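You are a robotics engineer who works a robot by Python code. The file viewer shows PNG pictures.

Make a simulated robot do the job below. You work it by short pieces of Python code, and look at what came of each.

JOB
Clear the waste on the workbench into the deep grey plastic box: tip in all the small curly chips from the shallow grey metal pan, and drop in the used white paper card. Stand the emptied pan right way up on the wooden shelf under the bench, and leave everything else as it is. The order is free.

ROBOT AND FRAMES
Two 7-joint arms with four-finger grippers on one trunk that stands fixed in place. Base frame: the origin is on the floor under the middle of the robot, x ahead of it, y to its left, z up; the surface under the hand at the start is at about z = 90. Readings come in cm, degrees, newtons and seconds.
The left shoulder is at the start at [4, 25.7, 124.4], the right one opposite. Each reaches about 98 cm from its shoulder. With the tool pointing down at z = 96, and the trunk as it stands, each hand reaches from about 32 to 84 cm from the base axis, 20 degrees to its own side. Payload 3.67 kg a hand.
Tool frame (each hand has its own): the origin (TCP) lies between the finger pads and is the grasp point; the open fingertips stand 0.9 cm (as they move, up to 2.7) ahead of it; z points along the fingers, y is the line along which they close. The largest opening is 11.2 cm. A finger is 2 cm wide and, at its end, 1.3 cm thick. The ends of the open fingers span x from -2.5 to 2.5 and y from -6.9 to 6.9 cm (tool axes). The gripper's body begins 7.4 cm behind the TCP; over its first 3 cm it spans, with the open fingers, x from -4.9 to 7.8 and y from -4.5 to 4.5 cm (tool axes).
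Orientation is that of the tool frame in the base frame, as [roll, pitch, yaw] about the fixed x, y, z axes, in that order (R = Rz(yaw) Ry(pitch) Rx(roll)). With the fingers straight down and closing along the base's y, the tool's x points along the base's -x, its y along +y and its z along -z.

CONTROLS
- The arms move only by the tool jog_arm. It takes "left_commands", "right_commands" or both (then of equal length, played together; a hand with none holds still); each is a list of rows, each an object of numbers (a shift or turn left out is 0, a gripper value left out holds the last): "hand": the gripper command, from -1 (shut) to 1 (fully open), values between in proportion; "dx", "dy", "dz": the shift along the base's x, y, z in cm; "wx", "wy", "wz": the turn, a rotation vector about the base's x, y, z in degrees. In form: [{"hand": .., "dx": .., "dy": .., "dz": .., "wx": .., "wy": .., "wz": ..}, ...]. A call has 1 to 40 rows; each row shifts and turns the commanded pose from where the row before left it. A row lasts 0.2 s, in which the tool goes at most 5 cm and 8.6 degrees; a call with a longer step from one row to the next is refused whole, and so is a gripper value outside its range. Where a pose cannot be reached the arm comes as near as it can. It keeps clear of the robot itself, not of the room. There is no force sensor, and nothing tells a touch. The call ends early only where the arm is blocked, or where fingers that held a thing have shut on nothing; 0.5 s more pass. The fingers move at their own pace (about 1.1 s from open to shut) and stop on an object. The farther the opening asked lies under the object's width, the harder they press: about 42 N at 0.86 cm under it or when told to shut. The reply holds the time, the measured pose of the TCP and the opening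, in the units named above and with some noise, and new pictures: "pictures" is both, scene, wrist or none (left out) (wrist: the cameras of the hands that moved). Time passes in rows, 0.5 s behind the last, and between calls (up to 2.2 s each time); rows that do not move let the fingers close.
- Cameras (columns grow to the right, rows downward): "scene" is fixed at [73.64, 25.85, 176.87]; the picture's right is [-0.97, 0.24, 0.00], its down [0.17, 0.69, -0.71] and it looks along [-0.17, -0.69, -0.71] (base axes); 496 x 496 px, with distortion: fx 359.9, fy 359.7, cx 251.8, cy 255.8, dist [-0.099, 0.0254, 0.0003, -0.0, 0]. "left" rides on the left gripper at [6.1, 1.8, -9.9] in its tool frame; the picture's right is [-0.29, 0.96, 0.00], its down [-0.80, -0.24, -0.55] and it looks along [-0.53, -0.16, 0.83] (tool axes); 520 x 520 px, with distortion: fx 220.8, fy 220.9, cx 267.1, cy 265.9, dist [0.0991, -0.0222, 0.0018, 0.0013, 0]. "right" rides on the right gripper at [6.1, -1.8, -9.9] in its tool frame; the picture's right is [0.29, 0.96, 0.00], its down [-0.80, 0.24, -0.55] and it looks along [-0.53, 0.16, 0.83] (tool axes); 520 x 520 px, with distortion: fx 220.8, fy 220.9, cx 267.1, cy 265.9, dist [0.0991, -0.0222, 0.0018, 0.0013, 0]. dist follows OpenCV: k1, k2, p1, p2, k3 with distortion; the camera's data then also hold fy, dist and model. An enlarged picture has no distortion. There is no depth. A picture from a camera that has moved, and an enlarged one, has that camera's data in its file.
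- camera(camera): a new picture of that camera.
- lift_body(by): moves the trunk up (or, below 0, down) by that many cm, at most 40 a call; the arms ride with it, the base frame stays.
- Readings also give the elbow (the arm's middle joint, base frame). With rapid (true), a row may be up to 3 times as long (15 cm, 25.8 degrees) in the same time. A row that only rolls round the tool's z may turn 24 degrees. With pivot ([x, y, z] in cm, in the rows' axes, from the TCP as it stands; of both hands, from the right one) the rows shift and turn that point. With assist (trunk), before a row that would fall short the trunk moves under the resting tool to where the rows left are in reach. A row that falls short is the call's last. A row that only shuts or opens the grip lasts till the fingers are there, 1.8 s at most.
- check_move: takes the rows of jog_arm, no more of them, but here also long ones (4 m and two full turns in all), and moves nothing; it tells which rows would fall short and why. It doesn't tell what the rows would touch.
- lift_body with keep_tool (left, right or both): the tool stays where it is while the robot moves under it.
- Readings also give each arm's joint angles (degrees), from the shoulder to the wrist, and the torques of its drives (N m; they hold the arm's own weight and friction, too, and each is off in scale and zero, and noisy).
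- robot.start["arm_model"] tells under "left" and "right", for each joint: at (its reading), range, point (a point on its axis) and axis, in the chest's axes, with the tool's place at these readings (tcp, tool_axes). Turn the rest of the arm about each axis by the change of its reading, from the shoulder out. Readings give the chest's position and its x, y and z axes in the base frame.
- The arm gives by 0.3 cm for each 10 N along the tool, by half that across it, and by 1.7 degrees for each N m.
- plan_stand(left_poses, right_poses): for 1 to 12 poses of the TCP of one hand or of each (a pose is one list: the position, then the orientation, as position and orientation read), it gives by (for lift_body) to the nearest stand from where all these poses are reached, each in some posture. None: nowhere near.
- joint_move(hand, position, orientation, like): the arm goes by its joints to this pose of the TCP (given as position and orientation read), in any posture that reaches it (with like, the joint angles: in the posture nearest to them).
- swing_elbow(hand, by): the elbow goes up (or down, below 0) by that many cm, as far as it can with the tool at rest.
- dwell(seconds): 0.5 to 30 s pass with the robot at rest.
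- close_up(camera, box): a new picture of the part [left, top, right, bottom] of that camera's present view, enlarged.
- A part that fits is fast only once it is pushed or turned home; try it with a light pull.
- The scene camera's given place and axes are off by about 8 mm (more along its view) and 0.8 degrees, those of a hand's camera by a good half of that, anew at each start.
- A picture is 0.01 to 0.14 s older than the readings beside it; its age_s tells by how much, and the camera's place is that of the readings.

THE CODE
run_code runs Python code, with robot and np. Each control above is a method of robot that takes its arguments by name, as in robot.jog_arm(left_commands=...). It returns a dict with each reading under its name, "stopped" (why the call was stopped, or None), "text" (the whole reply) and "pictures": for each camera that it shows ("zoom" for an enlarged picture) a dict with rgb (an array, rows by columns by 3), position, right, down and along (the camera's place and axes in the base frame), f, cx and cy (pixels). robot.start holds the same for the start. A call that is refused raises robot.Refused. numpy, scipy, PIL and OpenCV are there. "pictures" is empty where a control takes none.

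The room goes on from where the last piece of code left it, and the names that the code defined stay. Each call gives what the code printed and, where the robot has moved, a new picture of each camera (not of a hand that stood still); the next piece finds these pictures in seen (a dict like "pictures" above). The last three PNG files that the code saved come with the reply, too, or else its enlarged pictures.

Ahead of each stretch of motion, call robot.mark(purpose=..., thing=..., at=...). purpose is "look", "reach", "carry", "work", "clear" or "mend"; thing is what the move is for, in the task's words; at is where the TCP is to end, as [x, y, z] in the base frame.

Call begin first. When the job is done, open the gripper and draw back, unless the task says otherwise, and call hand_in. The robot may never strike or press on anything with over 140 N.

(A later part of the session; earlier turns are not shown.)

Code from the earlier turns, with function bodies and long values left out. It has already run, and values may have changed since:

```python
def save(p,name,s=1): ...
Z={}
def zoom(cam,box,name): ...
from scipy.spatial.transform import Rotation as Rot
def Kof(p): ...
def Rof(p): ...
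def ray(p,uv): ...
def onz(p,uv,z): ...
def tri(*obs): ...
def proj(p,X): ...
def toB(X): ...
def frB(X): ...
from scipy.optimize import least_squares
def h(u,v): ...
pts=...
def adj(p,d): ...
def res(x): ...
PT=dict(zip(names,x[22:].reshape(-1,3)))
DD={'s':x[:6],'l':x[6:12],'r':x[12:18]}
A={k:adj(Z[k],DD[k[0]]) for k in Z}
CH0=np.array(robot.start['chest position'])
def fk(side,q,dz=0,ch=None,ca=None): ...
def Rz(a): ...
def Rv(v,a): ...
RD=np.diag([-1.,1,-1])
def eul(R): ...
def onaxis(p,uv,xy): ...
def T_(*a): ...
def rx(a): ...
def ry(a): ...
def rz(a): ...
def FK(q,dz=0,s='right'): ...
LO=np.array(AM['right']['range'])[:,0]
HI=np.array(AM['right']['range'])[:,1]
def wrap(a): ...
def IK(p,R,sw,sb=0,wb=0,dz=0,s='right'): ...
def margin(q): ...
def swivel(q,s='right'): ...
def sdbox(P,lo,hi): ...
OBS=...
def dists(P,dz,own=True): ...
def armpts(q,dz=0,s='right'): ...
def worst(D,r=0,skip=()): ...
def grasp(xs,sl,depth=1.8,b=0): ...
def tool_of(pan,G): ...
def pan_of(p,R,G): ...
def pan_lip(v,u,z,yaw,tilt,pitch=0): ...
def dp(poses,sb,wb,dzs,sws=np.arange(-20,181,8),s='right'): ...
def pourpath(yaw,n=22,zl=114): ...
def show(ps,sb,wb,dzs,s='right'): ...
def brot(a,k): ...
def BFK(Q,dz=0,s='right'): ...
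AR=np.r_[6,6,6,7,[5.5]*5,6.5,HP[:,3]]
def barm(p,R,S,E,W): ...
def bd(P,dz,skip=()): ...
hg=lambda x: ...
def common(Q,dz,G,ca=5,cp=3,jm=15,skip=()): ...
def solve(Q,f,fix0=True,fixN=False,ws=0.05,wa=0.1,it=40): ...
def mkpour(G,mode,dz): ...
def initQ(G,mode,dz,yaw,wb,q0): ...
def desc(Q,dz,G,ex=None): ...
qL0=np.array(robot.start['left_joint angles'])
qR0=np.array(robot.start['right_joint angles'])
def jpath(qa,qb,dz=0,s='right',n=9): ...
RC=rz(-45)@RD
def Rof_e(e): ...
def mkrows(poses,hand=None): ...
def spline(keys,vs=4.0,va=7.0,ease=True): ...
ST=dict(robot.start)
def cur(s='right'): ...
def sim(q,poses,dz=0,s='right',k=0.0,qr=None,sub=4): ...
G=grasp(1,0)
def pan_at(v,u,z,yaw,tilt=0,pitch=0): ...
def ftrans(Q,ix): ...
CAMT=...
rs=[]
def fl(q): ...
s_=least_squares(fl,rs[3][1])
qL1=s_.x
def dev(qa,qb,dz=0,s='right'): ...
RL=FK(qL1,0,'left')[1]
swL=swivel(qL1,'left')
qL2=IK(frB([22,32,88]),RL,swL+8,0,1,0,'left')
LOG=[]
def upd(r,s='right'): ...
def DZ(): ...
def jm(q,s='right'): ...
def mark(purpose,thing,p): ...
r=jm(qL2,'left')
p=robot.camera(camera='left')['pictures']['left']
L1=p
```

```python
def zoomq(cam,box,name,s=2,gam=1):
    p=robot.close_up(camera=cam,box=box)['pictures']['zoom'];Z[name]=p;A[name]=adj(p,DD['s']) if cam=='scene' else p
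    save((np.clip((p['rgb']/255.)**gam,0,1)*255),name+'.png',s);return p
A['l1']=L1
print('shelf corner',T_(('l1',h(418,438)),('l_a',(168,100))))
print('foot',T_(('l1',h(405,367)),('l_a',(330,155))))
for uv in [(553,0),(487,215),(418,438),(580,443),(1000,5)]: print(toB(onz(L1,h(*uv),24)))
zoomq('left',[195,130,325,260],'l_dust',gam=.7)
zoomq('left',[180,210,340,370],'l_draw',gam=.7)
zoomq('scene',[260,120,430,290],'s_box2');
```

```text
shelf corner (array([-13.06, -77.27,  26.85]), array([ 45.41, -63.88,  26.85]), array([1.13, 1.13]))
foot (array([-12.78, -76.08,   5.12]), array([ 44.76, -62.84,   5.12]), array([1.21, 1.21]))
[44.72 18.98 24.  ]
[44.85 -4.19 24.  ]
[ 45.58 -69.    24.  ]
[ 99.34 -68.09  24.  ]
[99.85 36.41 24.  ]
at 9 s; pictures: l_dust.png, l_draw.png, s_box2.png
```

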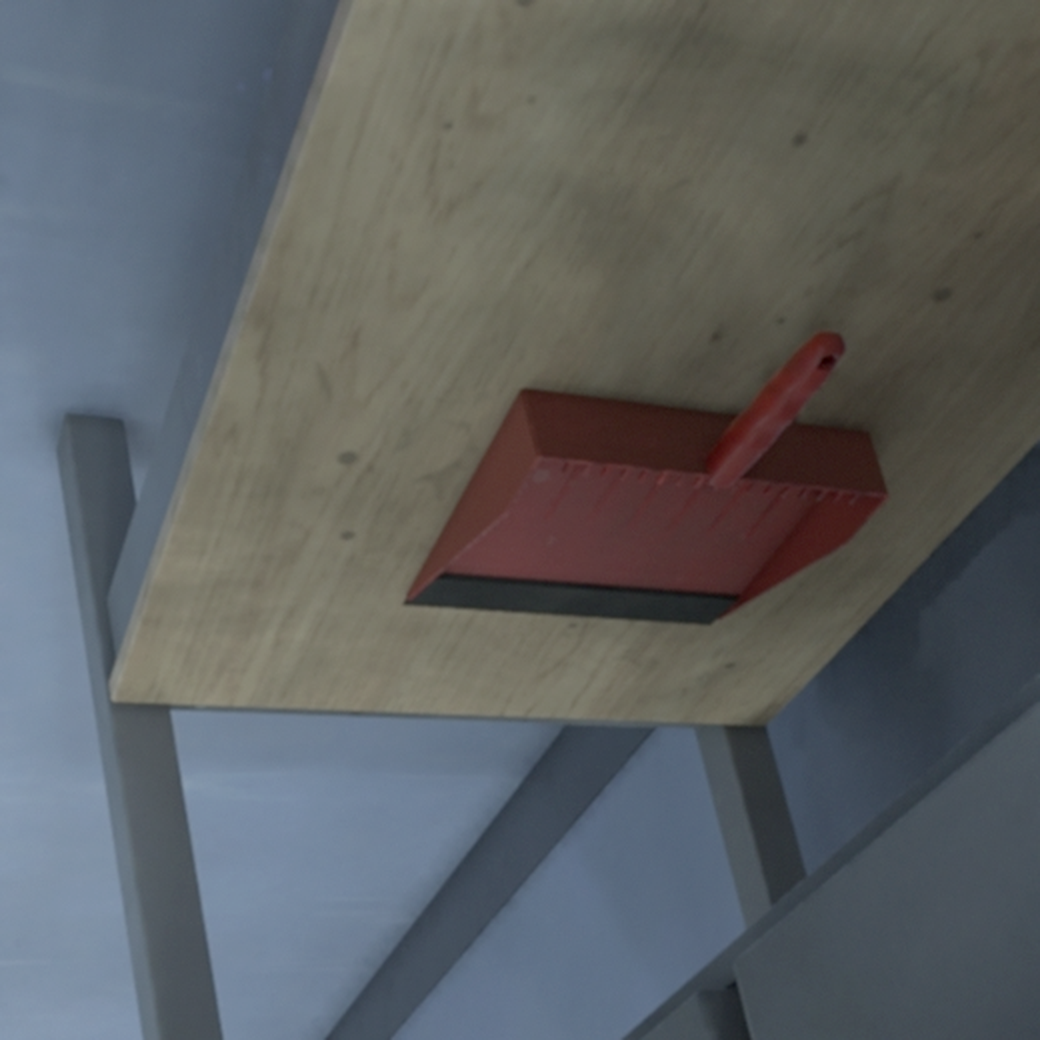

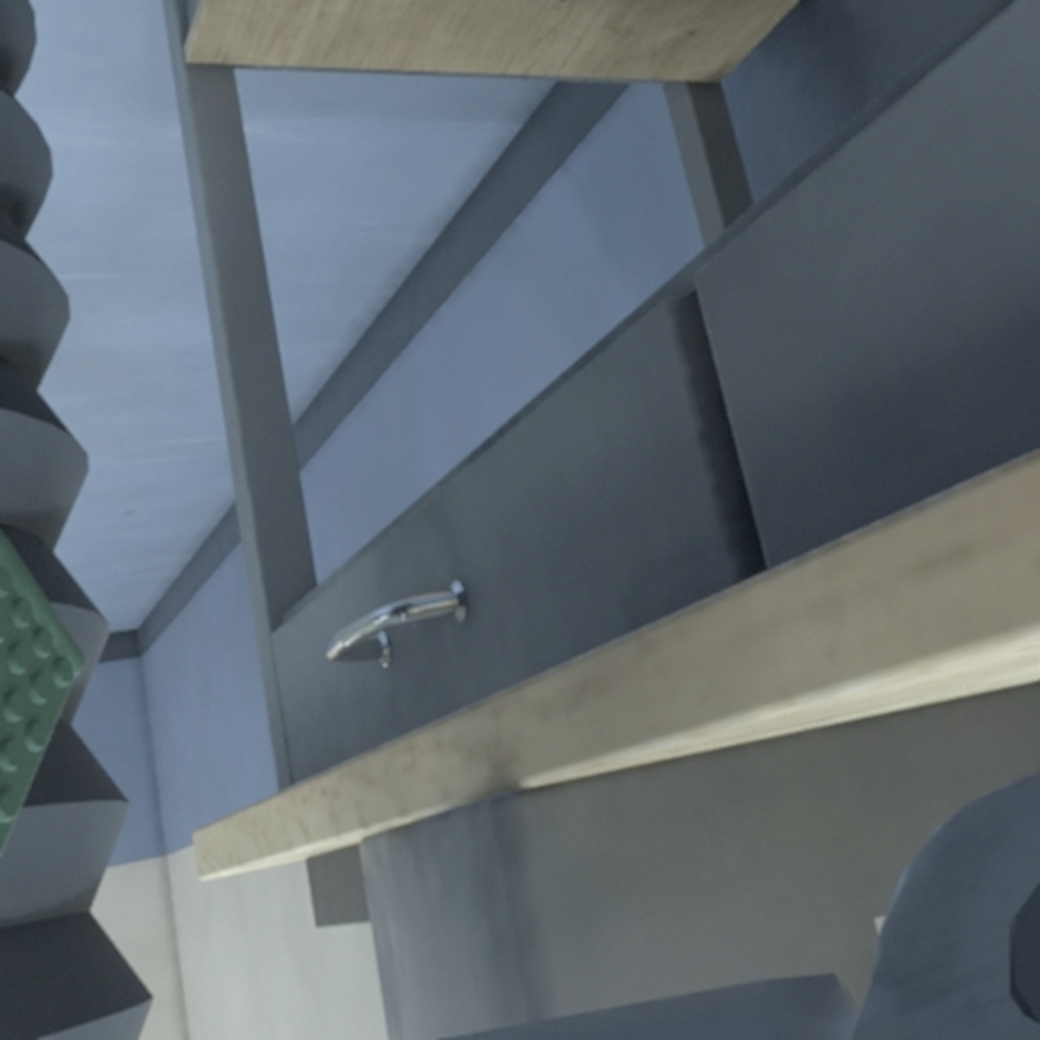

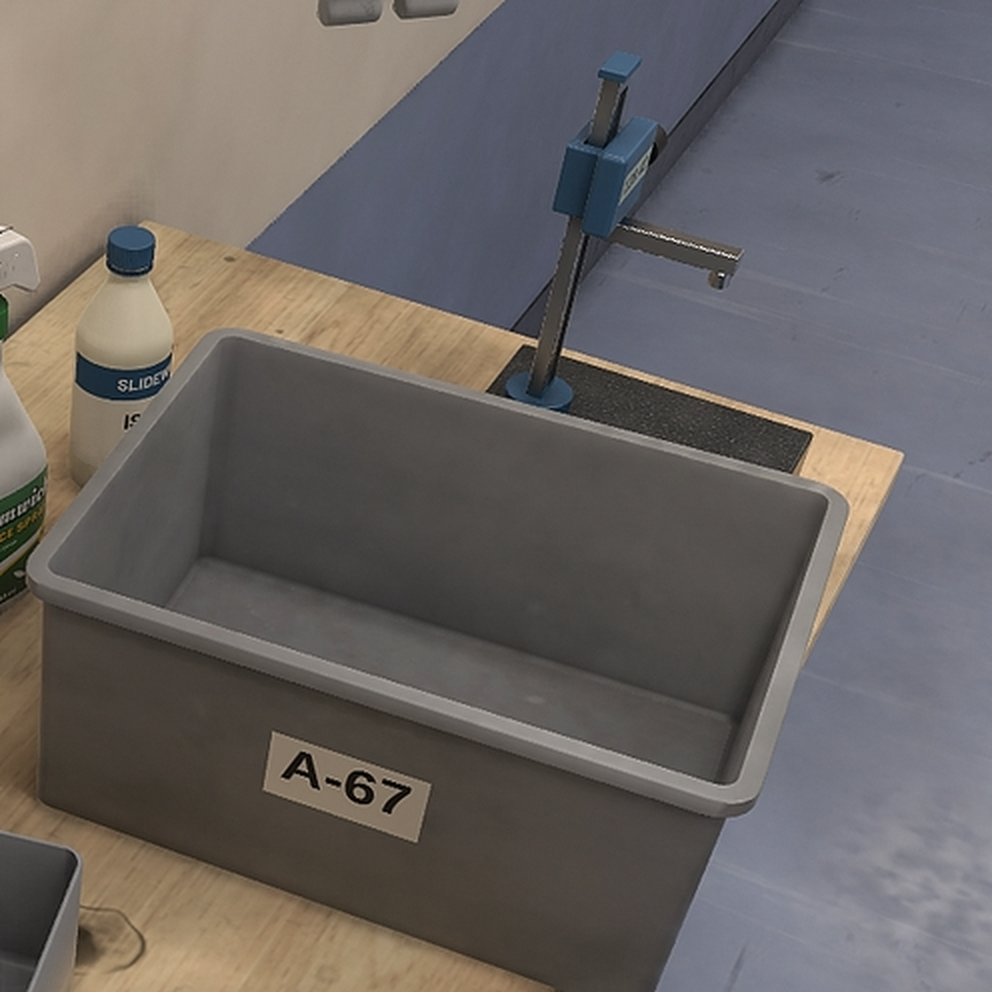

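```python
Z['l1']=L1
pts.update({
'f0':[('l_dust',h(67,414)),('l_a',(330,156))],
'x0':[('l_dust',h(111,700)),('l_a',(168,100))],
'tc':[('l_draw',h(199,879)),('s_box2',h(906,452))],
'b0':[('s_base',h(228,639)),('lc',h(472,177)),('l1',h(362,106))],
'b1':[('s_base',h(271,527)),('lc',h(422,143)),('l1',h(359,205))],
'b2':[('s_base',h(250,660)),('lc',h(480,166)),('l1',h(341,94))],
})
def BA():
    global DD,PT,A
    names=list(pts)
    ob=[(i,k[0],Rof(Z[k]))+ray(Z[k],uv)+((0.0007 if n[0]=='c' else 0.0015)*(2 if 'dist' in Z[k] else 1),) for i,n in enumerate(names) for k,uv in pts[n]]
    def res(x):
        D={'s':x[:6],'l':x[6:12],'r':x[12:18]};X=x[22:].reshape(-1,3);zz=dict(zip('cpkt',x[18:22]));zz['f']=0;r=[]
        Rm={k:Rot.from_rotvec(np.radians(D[k][3:])).as_matrix() for k in D}
        for i,k,Rc,o,v,sg in ob:
            w=X[i]-o-Rc@D[k][:3];w/=np.linalg.norm(w);r+=list((w-Rc@Rm[k]@Rc.T@v)/sg)
        for n,P in zip(names,X):
            if n[0] in zz: r.append((P[2]-zz[n[0]])/.05)
        return np.array(r+[(zz['t']-90)/.3]+list(D['s']/.6)+list(D['l']/.33)+list(D['r']/.33))
    x0=np.r_[np.zeros(18),92.7,100,91,90,np.concatenate([tri(*[(Z[k],uv) for k,uv in pts[n]])[0] for n in names])]
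    sol=least_squares(res,x0,loss='soft_l1',f_scale=2);x=sol.x;print(sol.cost,x[:18].reshape(3,6),x[18:22])
    PT=dict(zip(names,x[22:].reshape(-1,3)));DD={'s':x[:6],'l':x[6:12],'r':x[12:18]};A={k:cal(Z[k],k[0]) for k in Z}
def cal(p,c): R=Rof(p);return adj(p,np.r_[R@DD[c][:3],R@DD[c][3:]])
def zoomq(cam,box,name,s=2,gam=1):
    p=robot.close_up(camera=cam,box=box)['pictures']['zoom'];Z[name]=p;A[name]=cal(p,cam[0])
    save((np.clip((p['rgb']/255.)**gam,0,1)*255),name+'.png',s);return p
BA()
for n in ['c0','c1','c2','c3','pA','pB','f0','x0','tc','b0','b1']: print(n,toB(PT[n]),T_(*pts[n])[2])
def onb(p,uv,ax,val):
    o,v=ray(p,uv);o=toB(o);v=toB(v);return o+v*(val-o[ax])/v[ax]
zs=PT['x0'][2]
print('dustpan',[onb(A['l_dust'],h(*uv),2,zs) for uv in [(523,389),(868,432),(405,602),(714,623)]])
ud=onb(A['l_dust'],h(523,389),2,zs)[1];print(onb(A['l_dust'],h(538,456),1,ud));vd=onb(A['l_dust'],h(722,470),1,ud)[0];print(vd,onb(A['l_dust'],h(830,338),0,vd))
print('shelf edge',[onb(A['l1'],h(*uv),2,zs) for uv in [(553,0),(487,215),(418,438),(580,443)]])
print('drawer',[onb(A['l_draw'],h(*uv),0,45) for uv in [(278,625),(1010,0),(457,598),(385,650)]],onb(A['l_draw'],h(328,657),2,79))
print('top',[onb(A['l_draw'],h(*uv),0,40) for uv in [(192,833),(1040,450),(1040,640)]])
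print('trunk',[onb(A['l_draw'],h(*uv),1,6) for uv in [(50,150),(90,465),(128,800),(152,997)]],onb(A['l1'],h(328,150),1,6))
print('box',[onb(A['s_box2'],h(*uv),2,108.5) for uv in [(48,568),(735,785),(828,494),(228,335)]])
```

```text
14.620238572687786 [[-0.04  0.37 -0.14  0.43 -0.12 -1.15]
 [ 0.29 -0.19 -0.43  0.53  0.09  0.07]
 [ 0.01 -0.27 -0.13  0.14  0.18  0.41]] [93.17 99.9  91.13 89.9 ]
c0 [52.09 40.23 93.17] [0.01 0.02 0.03]
c1 [39.39 40.19 93.16] [0.   0.01 0.01]
c2 [39.39 47.81 93.17] [0. 0.]
c3 [52.09 47.82 93.18] [0.02 0.02]
pA [66.73  4.12 99.91] [0.12 0.12 0.07]
pB [58.06 38.17 99.9 ] [0.08 0.05 0.1 ]
f0 [ 45.26 -65.94   0.  ] [0.04 0.04]
x0 [ 45.49 -65.83  24.21] [0.12 0.12]
tc [ 39.55 -74.73  89.89] [0.07 0.07]
b0 [26.38  5.67 25.24] [0.06 0.09 0.04]
b1 [26.6  -5.4  25.53] [0.08 0.07 0.05]
dustpan [array([ 62.39, -30.99,  24.21]), array([ 86.47, -30.75,  24.21]), array([ 62.5 , -52.13,  24.21]), array([ 86.79, -52.03,  24.21])]
[ 62.32 -30.99  28.83]
74.66025039047909 [ 74.66 -19.01  28.95]
shelf edge [array([44.52, 20.35, 24.21]), array([44.63, -2.53, 24.21]), array([ 45.32, -65.81,  24.21]), array([ 97.99, -64.59,  24.21])]
drawer [array([ 45.  , -62.08,  73.7 ]), array([45.  , 18.39, 73.69]), array([ 45.  , -27.14,  79.53]), array([ 45.  , -39.63,  79.84])] [ 43.13 -44.88  79.  ]
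top [array([ 40.  , -77.26,  86.26]), array([40.  , 19.53, 86.09]), array([40.  , 17.85, 89.91])]
trunk [array([22.42,  6.  , 71.79]), array([22.52,  6.  , 80.66]), array([22.5,  6. , 88.9]), array([22.53,  6.  , 93.26])] [21.96  6.   34.74]
box [array([ 75.09,  -6.34, 108.5 ]), array([ 38.32,  -9.94, 108.5 ]), array([ 40.99, -36.8 , 108.5 ]), array([ 77.55, -33.04, 108.5 ])]
at 9 s; pictures: none, as the robot has not moved
```

```python
OBS.update({'top':([39.4,-75,86],[105,75,90]),'apron':([44.3,-70,73.5],[100,70,86]),'dhandle':([41.3,-41,78.5],[45,-26,81]),'leg':([44.8,-71.5,0],[51,-65.5,86]),'shelf':([44.5,-66,18],[99,66,24.2]),
  'dust':([62,-52.5,24],[87,-30.7,29]),'dusth':([73,-31,24],[76.5,-18.7,30]),'gauge':([43,-64,90],[69,-48,96]),'gauge2':([60,-64,90],[66.5,-53,120.5]),'gauge3':([50,-58,106],[62,-52,113])})
BOXC=np.array([58,-21.5,0])
CARD=np.mean([PT['c%d'%i] for i in range(4)],0);PAN0=((PT['pA']+PT['pB'])/2,rz(-45+14.3))
qR1=IK(frB([47.5,41.5,112]),RC,88,0,0,12);print(qR1)
mark('reach','white paper card',CARD+[0,0,.4])
upd(robot.lift_body(by=12))
try: r=jm(qR1);print(r['text'])
except robot.Refused as e: print('refused',e)
```

```text
[ 86.96  21.43 -88.72  77.28  87.2  -89.55 100.83]
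stopped: None | T [ 63.27  -4.72 158.01] ori [180.0, -0.2, 179.9] gap 11.19 q [   3.   132.9   21.7   80.5  133.2 -115.2    8.2] sw 109 E [ 39.93 -31.93 161.32] dz 12.2 tq [9.93, 15.11, 7.69, -9.72, 0.0, -0.04, -0.17]
stopped: None | T [ 47.45  41.57 112.22] ori [-179.9, -0.2, 135.1] gap 11.19 q [ 84.9  21.9 -85.3  78.7  84.8 -91.7 101.4] sw 85 E [ 51.63   1.3  133.79] dz 12.1 tq [27.72, 0.12, 11.85, -1.57, -0.02, 0.0, -0.17]
t: 19.8
left_position: [38.2, 7.19, 100.03]
left_orientation: [179.4, 41.0, 81.9]
left_finger_gap: 11.2
left_joint angles: [-0.4, 28.0, -19.5, 124.8, -115.7, 90.6, 122.7]
left_joint torques: [17.33, 3.97, 6.35, 13.69, 1.18, -0.6, 0.11]
left_elbow: [6.72, 41.21, 104.81]
right_position: [62.95, -4.16, 112.22]
right_orientation: [-179.9, -0.2, 135.1]
right_finger_gap: 11.19
right_joint angles: [84.9, 21.9, -85.3, 78.7, 84.8, -91.7, 101.4]
right_joint torques: [27.72, 0.12, 11.85, -1.57, -0.02, 0.0, -0.17]
right_elbow: [37.43, -35.59, 133.79]
trunk travel left (down, up): [-48.5, 2.9]
chest position: [0.45, 0.04, 136.39]
chest axes: [[1.0, 0.0, -0.0043], [0.0, 1.0, -0.0004], [0.0043, 0.0004, 1.0]]
at 20 s; pictures: scene, right, left
```

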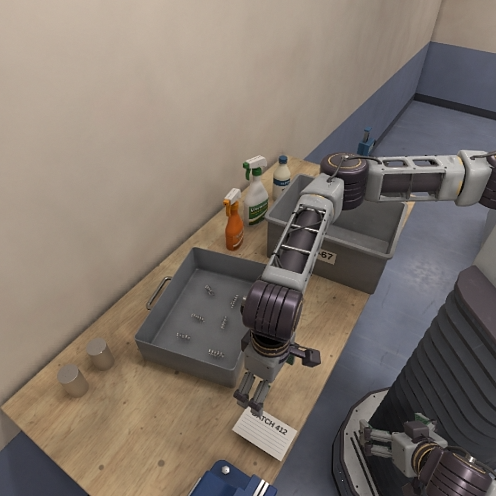

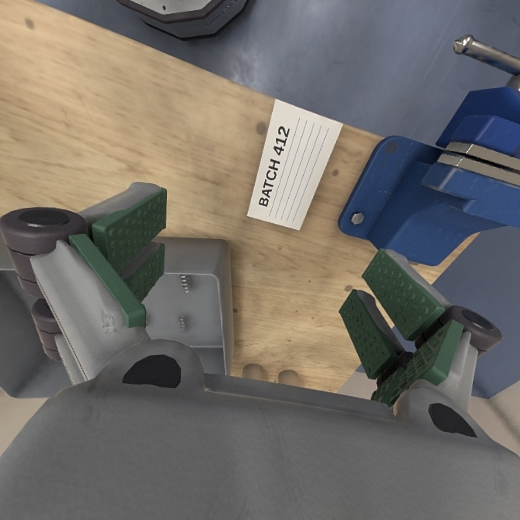

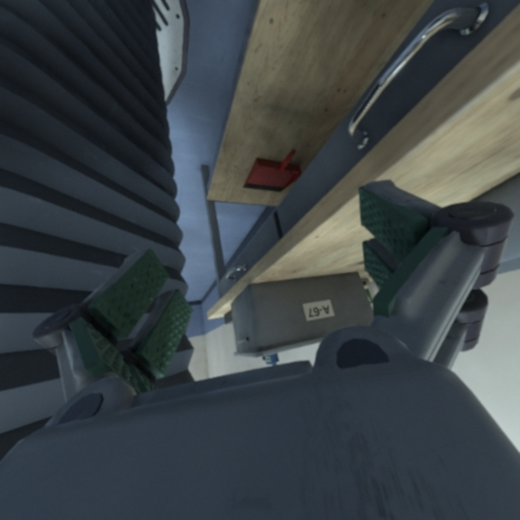

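```python
zoomq('right',[220,85,380,245],'r_card3');zoomq('right',[330,20,520,210],'r_vise2');zoomq('scene',[190,406,280,496],'s_vise2');
```

```text
at 20 s; pictures: r_card3.png, r_vise2.png, s_vise2.png
```

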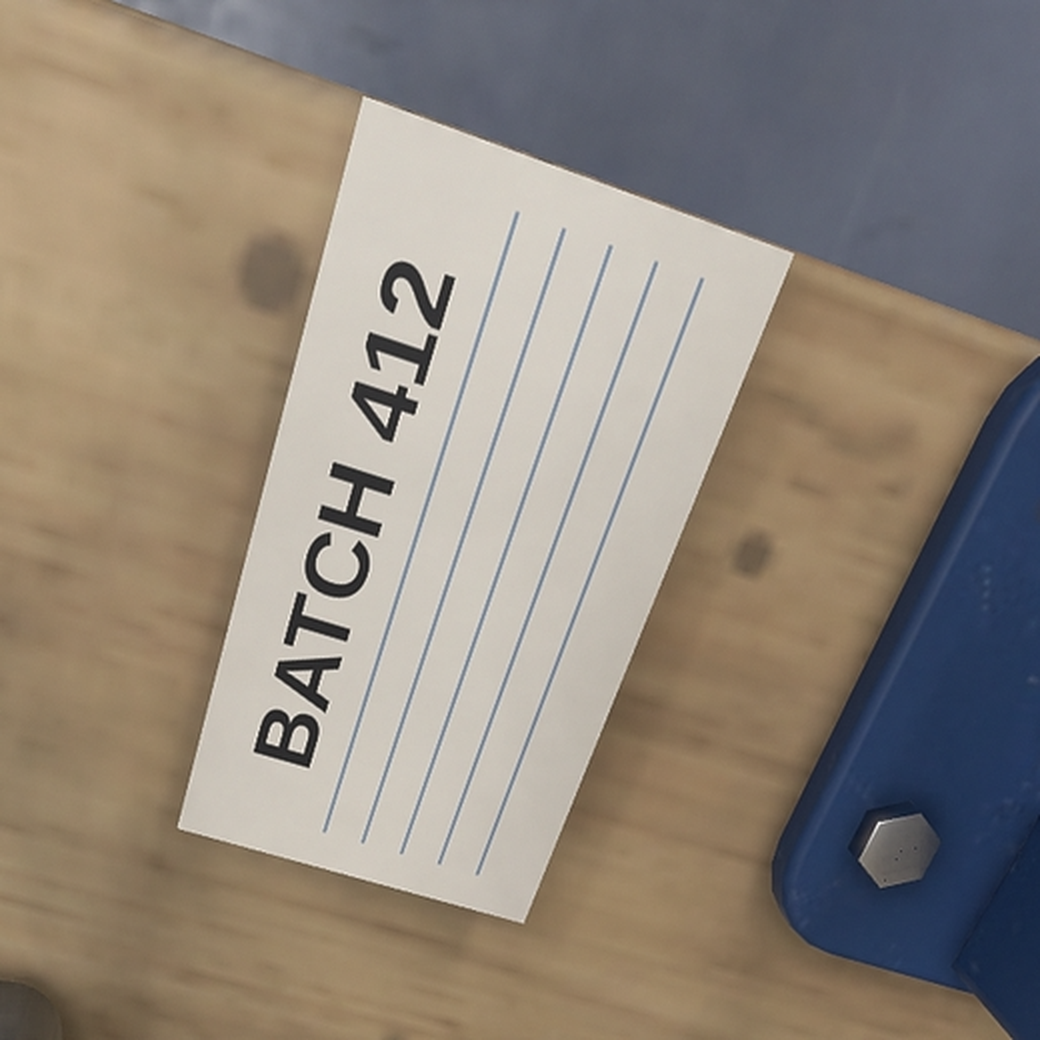

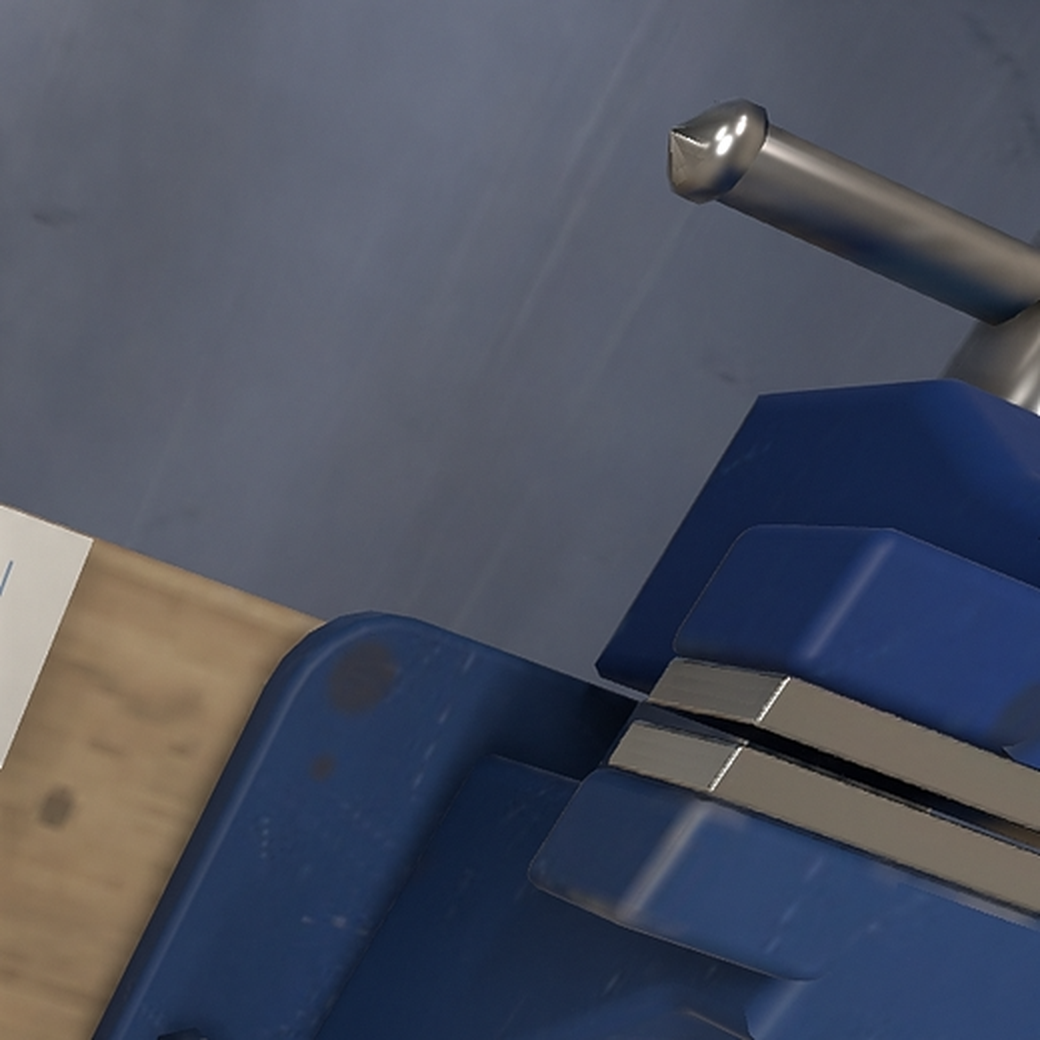

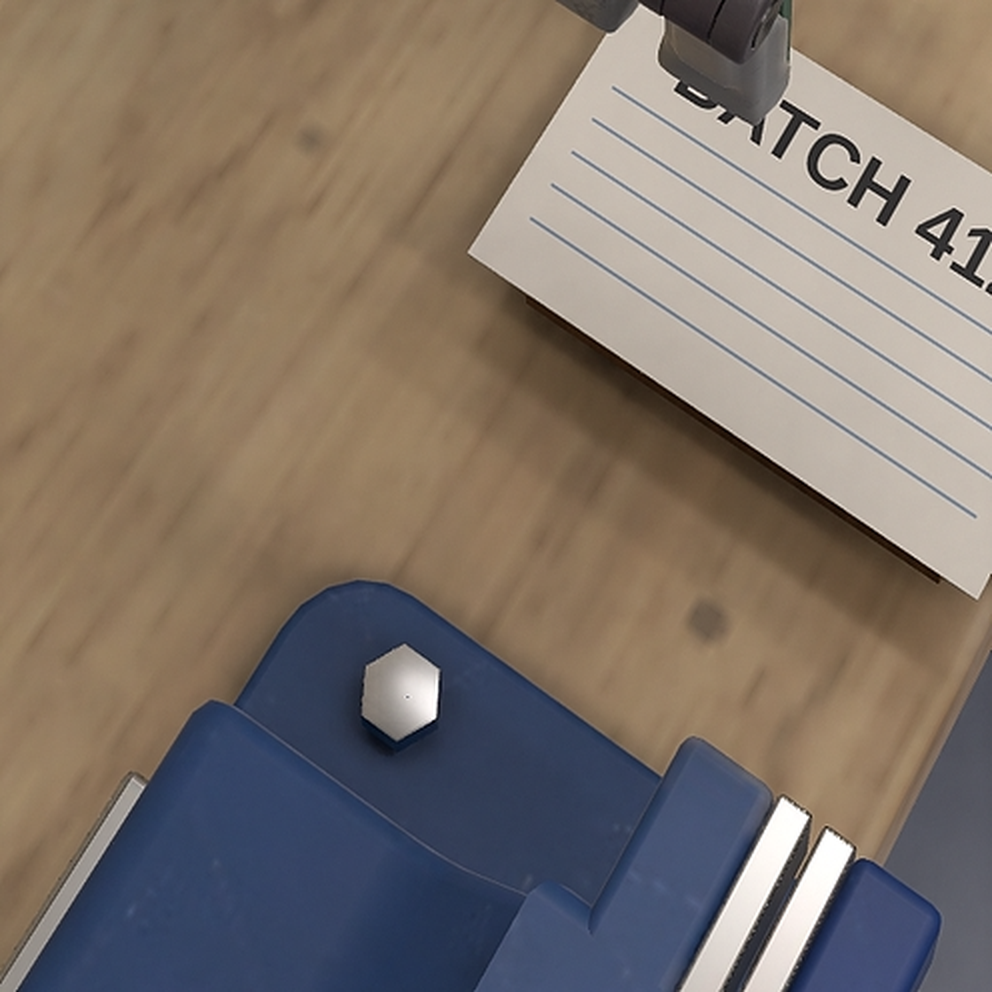

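```python
for n,uv in [('c0',(178,828)),('c1',(363,96)),('c2',(794,254)),('c3',(524,922)),('t0',(752,554)),('t1',(271,271))]: pts[n].append(('r_card3',h(*uv)))
pts['v0']=[('r_card3',h(900,850)),('s_vise2',h(402,692)),('l_card',(413,401))]
pts['v1']=[('r_vise2',h(711,790)),('s_vise2',h(782,796))]
pts['v2']=[('r_vise2',h(789,678)),('s_vise2',h(855,846))]
BA()
for n in ['c0','c1','c2','c3','pA','pB','pC','pD','x0','v0','v1','v2']: print(n,toB(PT[n]),T_(*pts[n])[2])
print(T_(('r_vise2',h(672,130)),('r_vise',h(518,722))))
CARD=np.mean([PT['c%d'%i] for i in range(4)],0);print(toB(CARD))
ps1=spline([cur(),(CARD+[0,0,6],RC),(CARD+[0,0,.5],RC)],3.5)
RC2=rz(-45-15)@RD
ps2=spline([(CARD+[0,0,.5],RC),(CARD+[0,0,6],RC),(frB([53,22,113]),rz(-49)@RD),(frB([60,-8,116]),rz(-57)@RD),(frB([63,-21,110]),RC2)],4.6)
print(robot.check_move(right_commands=mkrows(ps1)+mkrows(ps2))['text'])
Qs=sim(np.array(ST['right_joint angles']),ps1+ps2,12);desc(Qs[::2],12,G)
```

```text
15.724292037502291 [[-0.19  0.34 -0.18  0.45 -0.04 -1.07]
 [ 0.26 -0.12 -0.44  0.52  0.04  0.16]
 [-0.12 -0.44 -0.17  0.04  0.17  0.55]] [93.16 99.87 91.11 89.88]
c0 [52.22 40.22 93.16] [0.01 0.02 0.03 0.02]
c1 [39.49 40.21 93.14] [0.01 0.   0.   0.01]
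c2 [39.51 47.84 93.16] [0.01 0.   0.01]
c3 [52.21 47.83 93.16] [0.02 0.01 0.01]
pA [66.79  4.02 99.88] [0.13 0.1  0.07]
pB [58.18 38.15 99.87] [0.09 0.05 0.1 ]
pC [83.51 44.55 99.87] [0.05 0.06 0.05]
pD [92.11 10.34 99.87] [0.03 0.03]
x0 [ 45.38 -65.85  24.22] [0.11 0.11]
v0 [48.75 55.33 92.14] [0.01 0.   0.01]
v1 [ 40.28  54.94 102.48] [0.02 0.02]
v2 [ 38.8   54.92 102.54] [0.02 0.02]
(array([60.6 , 15.25, 94.66]), array([32.06, 53.63, 94.66]), array([0.01, 0.01]))
[45.86 44.02 93.16]
every row is in reach
0 [ 85  22 -85  79  85 -92 101] sw 85 E [ 52   1 134] W [ 47  41 135] T [ 47  41 112]  a [-0.  1.  0.] c [ 0. -0.  1.] (11.0, 'chest') (-0.9, 'vise')
1 [ 82  18 -87  74  83 -88 100] sw 85 E [ 51   3 132] W [ 47  43 130] T [ 47  43 108]  a [-0.  1. -0.] c [0. 0. 1.] (8.0, 'vise') (-5.6, 'vise')
2 [ 78  15 -90  69  80 -83  99] sw 85 E [ 49   4 129] W [ 46  44 124] T [ 46  44 102]  a [-0.  1. -0.] c [0. 0. 1.] (5.6, 'vise') (-5.3, 'vise')
3 [ 73  13 -92  64  78 -78  98] sw 85 E [ 48   5 126] W [ 46  44 117] T [46 44 95]  a [0. 1. 0.] c [-0. -0.  1.] (2.7, 'top') (-0.9, 'top')
4 [ 72  12 -92  63  77 -77  97] sw 85 E [ 48   5 126] W [ 46  44 116] T [46 44 94]  a [0. 1. 0.] c [-0. -0.  1.] (1.2, 'top') (-0.6, 'apron')
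5 [ 77  15 -90  69  79 -82  99] sw 85 E [ 49   4 128] W [ 46  44 122] T [ 46  44 100]  a [ 0.  1. -0.] c [0. 0. 1.] (5.0, 'vise') (-4.0, 'vise')
6 [ 81  26 -88  83  82 -87 103] sw 86 E [ 53  -1 131] W [ 48  38 129] T [ 48  38 107]  a [0. 1. 0.] c [ 0. -0.  1.] (11.8, 'chest') (-6.7, 'vise')
7 [ 83  40 -86  97  84 -90 104] sw 86 E [ 55  -9 133] W [ 50  31 133] T [ 50  31 110]  a [0. 1. 0.] c [ 0. -0.  1.] (14.4, 'chest') (-2.9, 'vise')
8 [ 84  53 -84 108  87 -92 103] sw 86 E [ 56 -17 134] W [ 53  23 135] T [ 53  23 113]  a [ 0.1  1.  -0. ] c [-0.  0.  1.] (16.6, 'chest') (3.2, 'vise')
9 [ 84  68 -83 117  88 -92 100] sw 87 E [ 55 -26 135] W [ 55  14 136] T [ 55  14 114]  a [0.1 1.  0. ] c [ 0. -0.  1.] (18.4, 'chest') (11.1, 'vise')
10 [ 84  82 -82 123  90 -92  94] sw 88 E [ 51 -34 136] W [ 57   6 137] T [ 57   6 115]  a [ 0.1  1.  -0. ] c [-0.  0.  1.] (11.5, 'box') (7.9, 'orange')
11 [ 84  96 -82 126  92 -92  86] sw 90 E [ 45 -41 137] W [ 59  -3 138] T [ 59  -3 116]  a [0.2 1.  0. ] c [-0. -0.  1.] (5.6, 'box') (-0.7, 'box')
12 [ 84 109 -83 126  92 -90  75] sw 91 E [ 39 -45 138] W [ 61 -12 138] T [ 61 -12 115]  a [ 0.2  1.  -0. ] c [0. 0. 1.] (4.3, 'box') (-1.5, 'box')
13 [ 82 117 -89 123  90 -83  65] sw 96 E [ 35 -48 138] W [ 63 -19 133] T [ 63 -19 111]  a [0.3 1.  0. ] c [-0.  0.  1.] (0.1, 'box') (-5.7, 'box')
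at 20 s; pictures: scene
```

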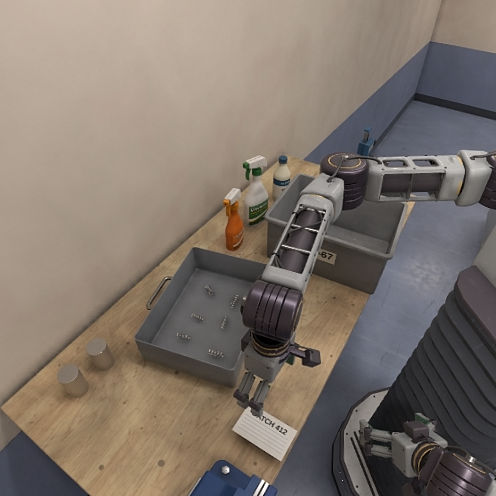

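```python
def gap(g): return 2*g/11.2-1
def go(ps,hand=None,s='right',extra=[],predict=True):
    q=np.array(ST[s+'_joint angles']);Qs=sim(q,ps,DZ(),s)
    rows=mkrows(ps,hand)+extra
    r=robot.jog_arm(**{s+'_commands':rows});upd(r,s)
    LOG.append((q,ps,DZ(),np.array(ST[s+'_joint angles'])))
    if predict: print('   predicted',Qs[-1].round(),round(swivel(Qs[-1],s)))
    return r
mark('reach','white paper card',CARD+[0,0,.5])
r=go(ps1,gap(9.6))
zoomq('right',[100,130,480,510],'r_g1');zoomq('scene',[210,370,320,480],'s_g1');
```

```text
stopped: None | T [45.88 44.02 93.62] ori [-180.0, 0.2, 135.2] gap 9.62 q [ 72.5  13.1 -92.5  64.4  76.8 -76.8  98.2] sw 85 E [ 48.3    4.82 125.9 ] dz 12.2 tq [28.05, -0.58, 10.22, -0.18, -0.13, 0.07, -0.09]
   predicted [ 72.  12. -92.  62.  77. -77.  97.] 85
at 22 s; pictures: scene, right, r_g1.png, s_g1.png
```

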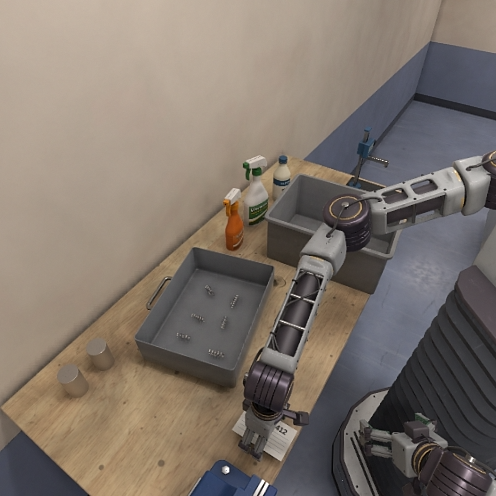

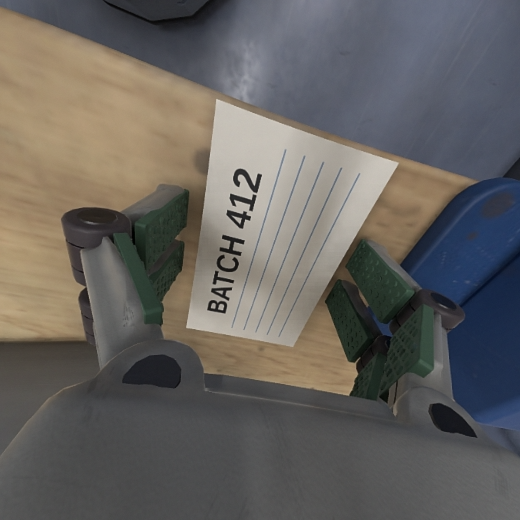

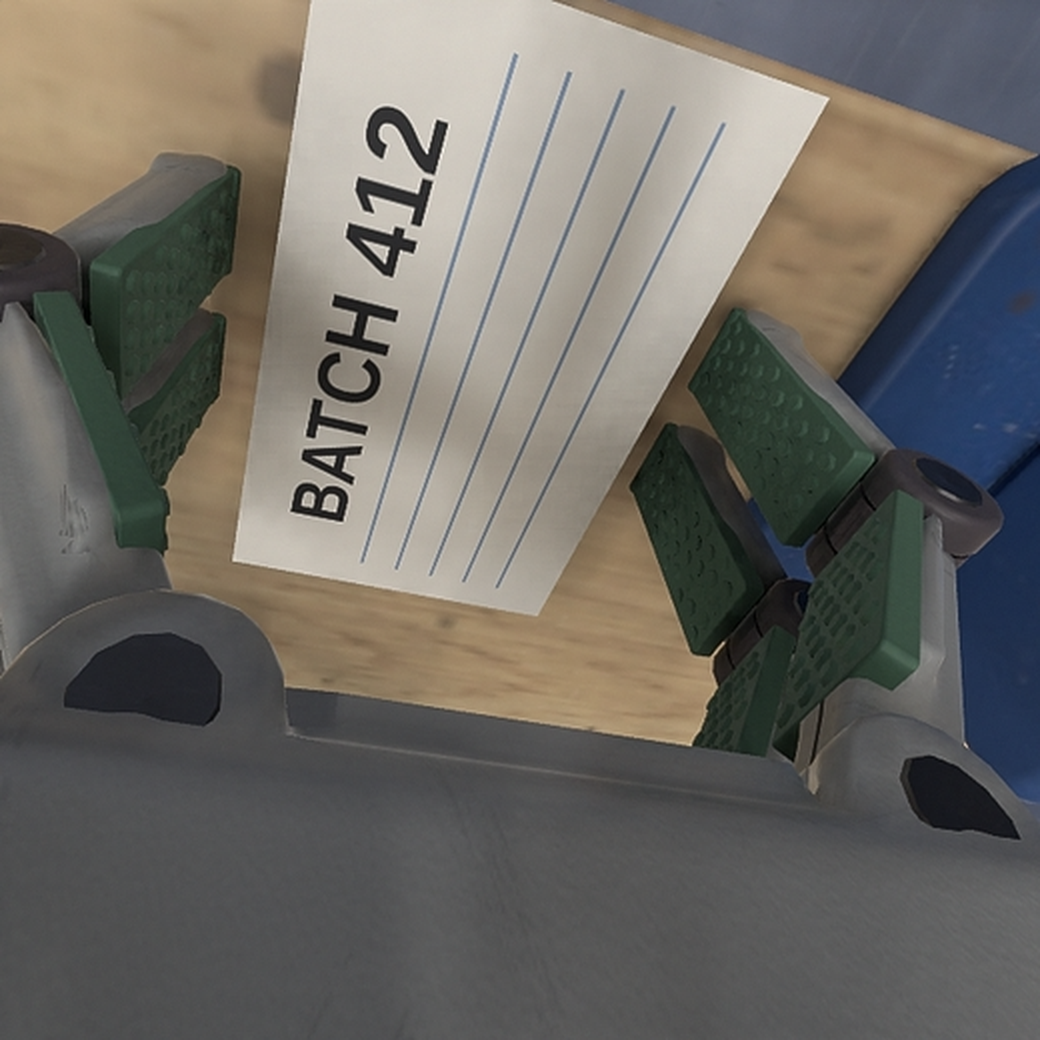

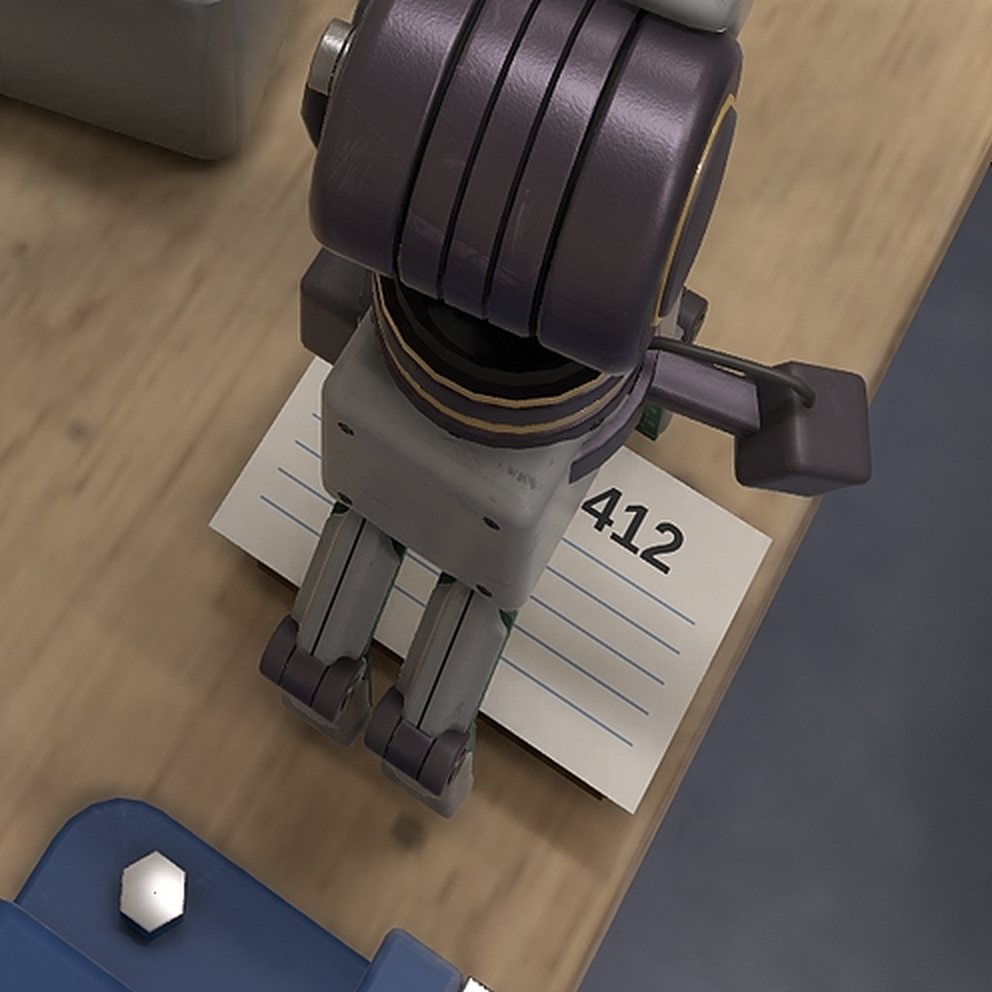

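```python
def ontool(p,uv,ax,val):
    t,R=cur();o,v=ray(p,uv);o=(o-t)@R;v=v@R;return o+v*(val-o[ax])/v[ax]
print([ontool(A['r_g1'],h(*uv),1,4.81) for uv in [(735,310),(690,385),(868,458),(790,545),(667,425),(700,652)]])
print([ontool(A['r_g1'],h(*uv),1,-4.81) for uv in [(240,170),(232,270),(122,272)]])
print('card',[ontool(A['r_g1'],h(*uv),2,.46) for uv in [(828,98),(233,561),(538,615)]])
print('bracket',[ontool(A['s_g1'],h(868,420),1,y) for y in(-4,-2,0)],[ontool(A['s_g1'],h(300,300),1,y) for y in(-2,0,2)])
r=robot.jog_arm(right_commands=[{'hand':gap(7.25)}]);upd(r)
zoomq('right',[100,80,480,460],'r_g2');
```

```text
[array([2.42, 4.81, 1.43]), array([0.54, 4.81, 1.47]), array([ 2.61,  4.81, -3.29]), array([ 0.76,  4.81, -3.21]), array([-0.56,  4.81,  1.46]), array([-2.09,  4.81, -3.17])]
[array([ 2.49, -4.81,  1.37]), array([ 0.51, -4.81,  1.49]), array([ 2.65, -4.81, -3.3 ])]
card [array([6.33, 3.78, 0.46]), array([-6.44, -3.89,  0.46]), array([-6.39,  3.76,  0.46])]
bracket [array([ 7.7 , -4.  , -8.99]), array([  7.96,  -2.  , -13.81]), array([  8.23,   0.  , -18.63])] [array([-7.24, -2.  , -0.83]), array([-5.92,  0.  , -6.55]), array([ -4.6 ,   2.  , -12.28])]
stopped: None | T [45.91 44.02 93.6 ] ori [-180.0, 0.1, 135.2] gap 7.54 q [ 72.4  13.  -92.5  64.3  76.8 -76.8  98.1] sw 85 E [ 47.79   4.82 125.86] dz 12.2 tq [28.1, -1.3, 9.93, -0.58, -0.1, 0.03, -0.18]
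at 23 s; pictures: scene, right, r_g2.png
```

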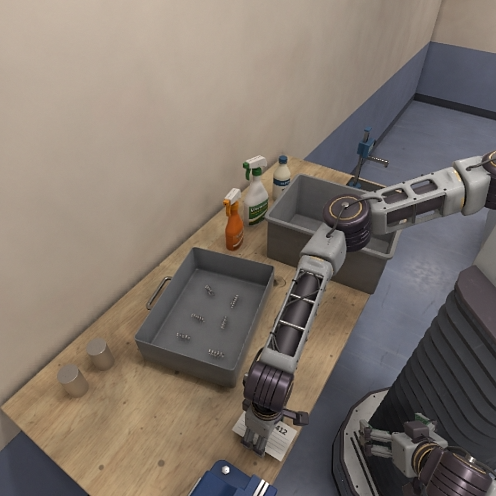

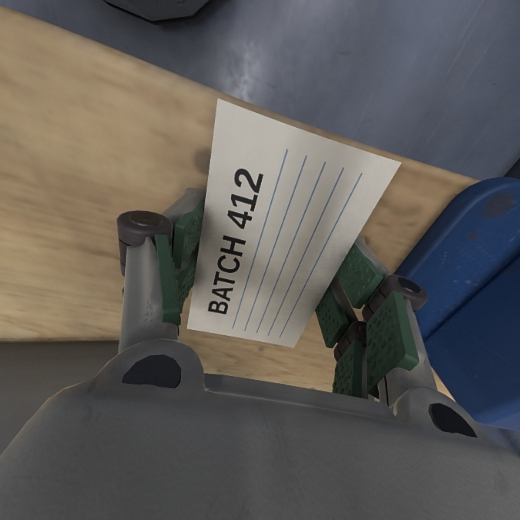

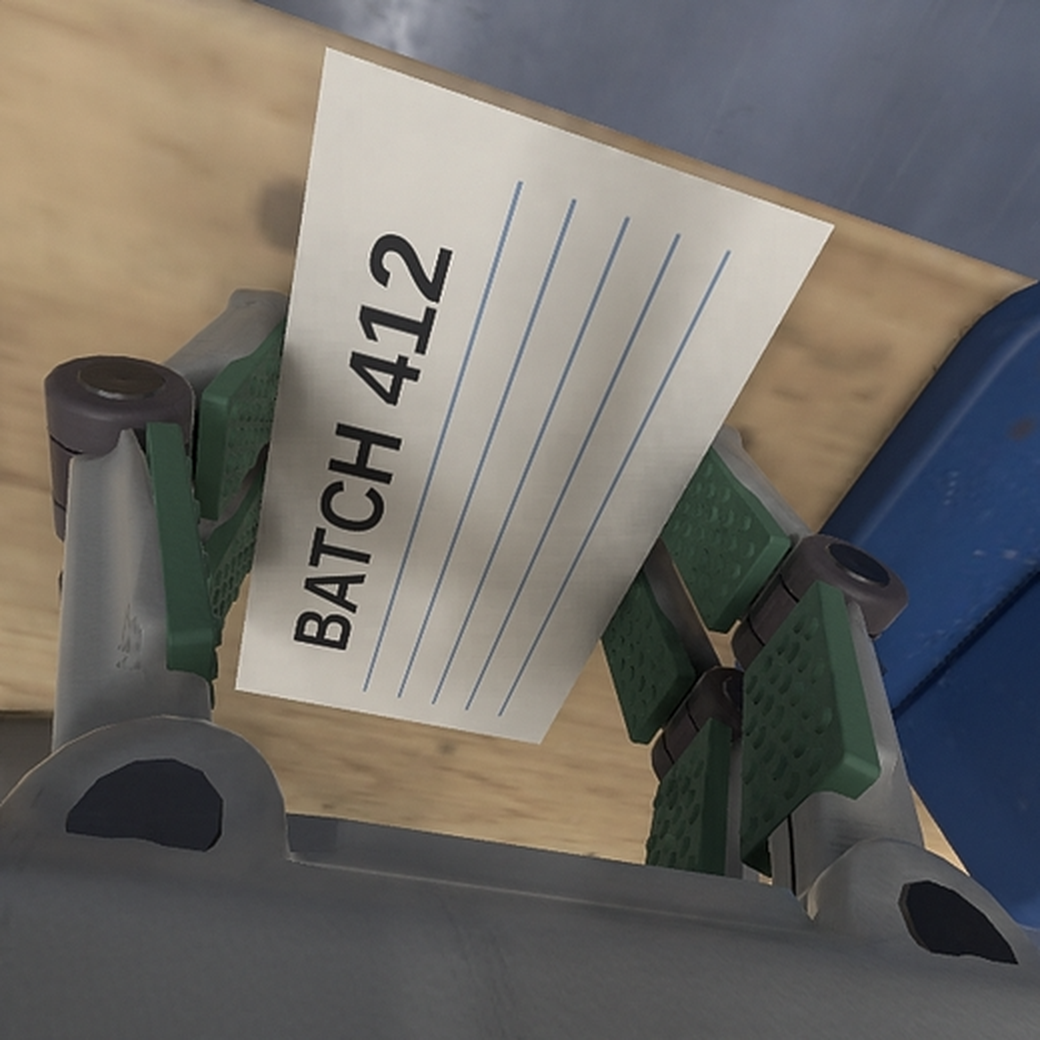

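```python
p0,R0=cur()
ps2=spline([(p0,R0),(p0+[0,0,6],R0),(frB([53,22,112]),rz(-49)@RD),(frB([60,-4,116]),rz(-55)@RD),(frB([62,-18,114]),rz(-58)@RD),(frB([62,-21,107]),rz(-58)@RD)],4.6)
mark('carry','white paper card',ps2[-1][0])
r=go(ps2)
```

```text
stopped: None | T [ 62.12 -21.22 107.13] ori [179.9, 0.2, 121.9] gap 7.54 q [ 80.8 119.8 -94.7 123.1  86.7 -76.6  61.6] sw 99 E [ 33.09 -47.92 138.92] dz 12.3 tq [0.87, 3.31, 10.85, -2.38, -0.16, 0.08, -0.09]
   predicted [ 80. 119. -95. 122.  87. -76.  62.] 100
at 28 s; pictures: scene, right
```

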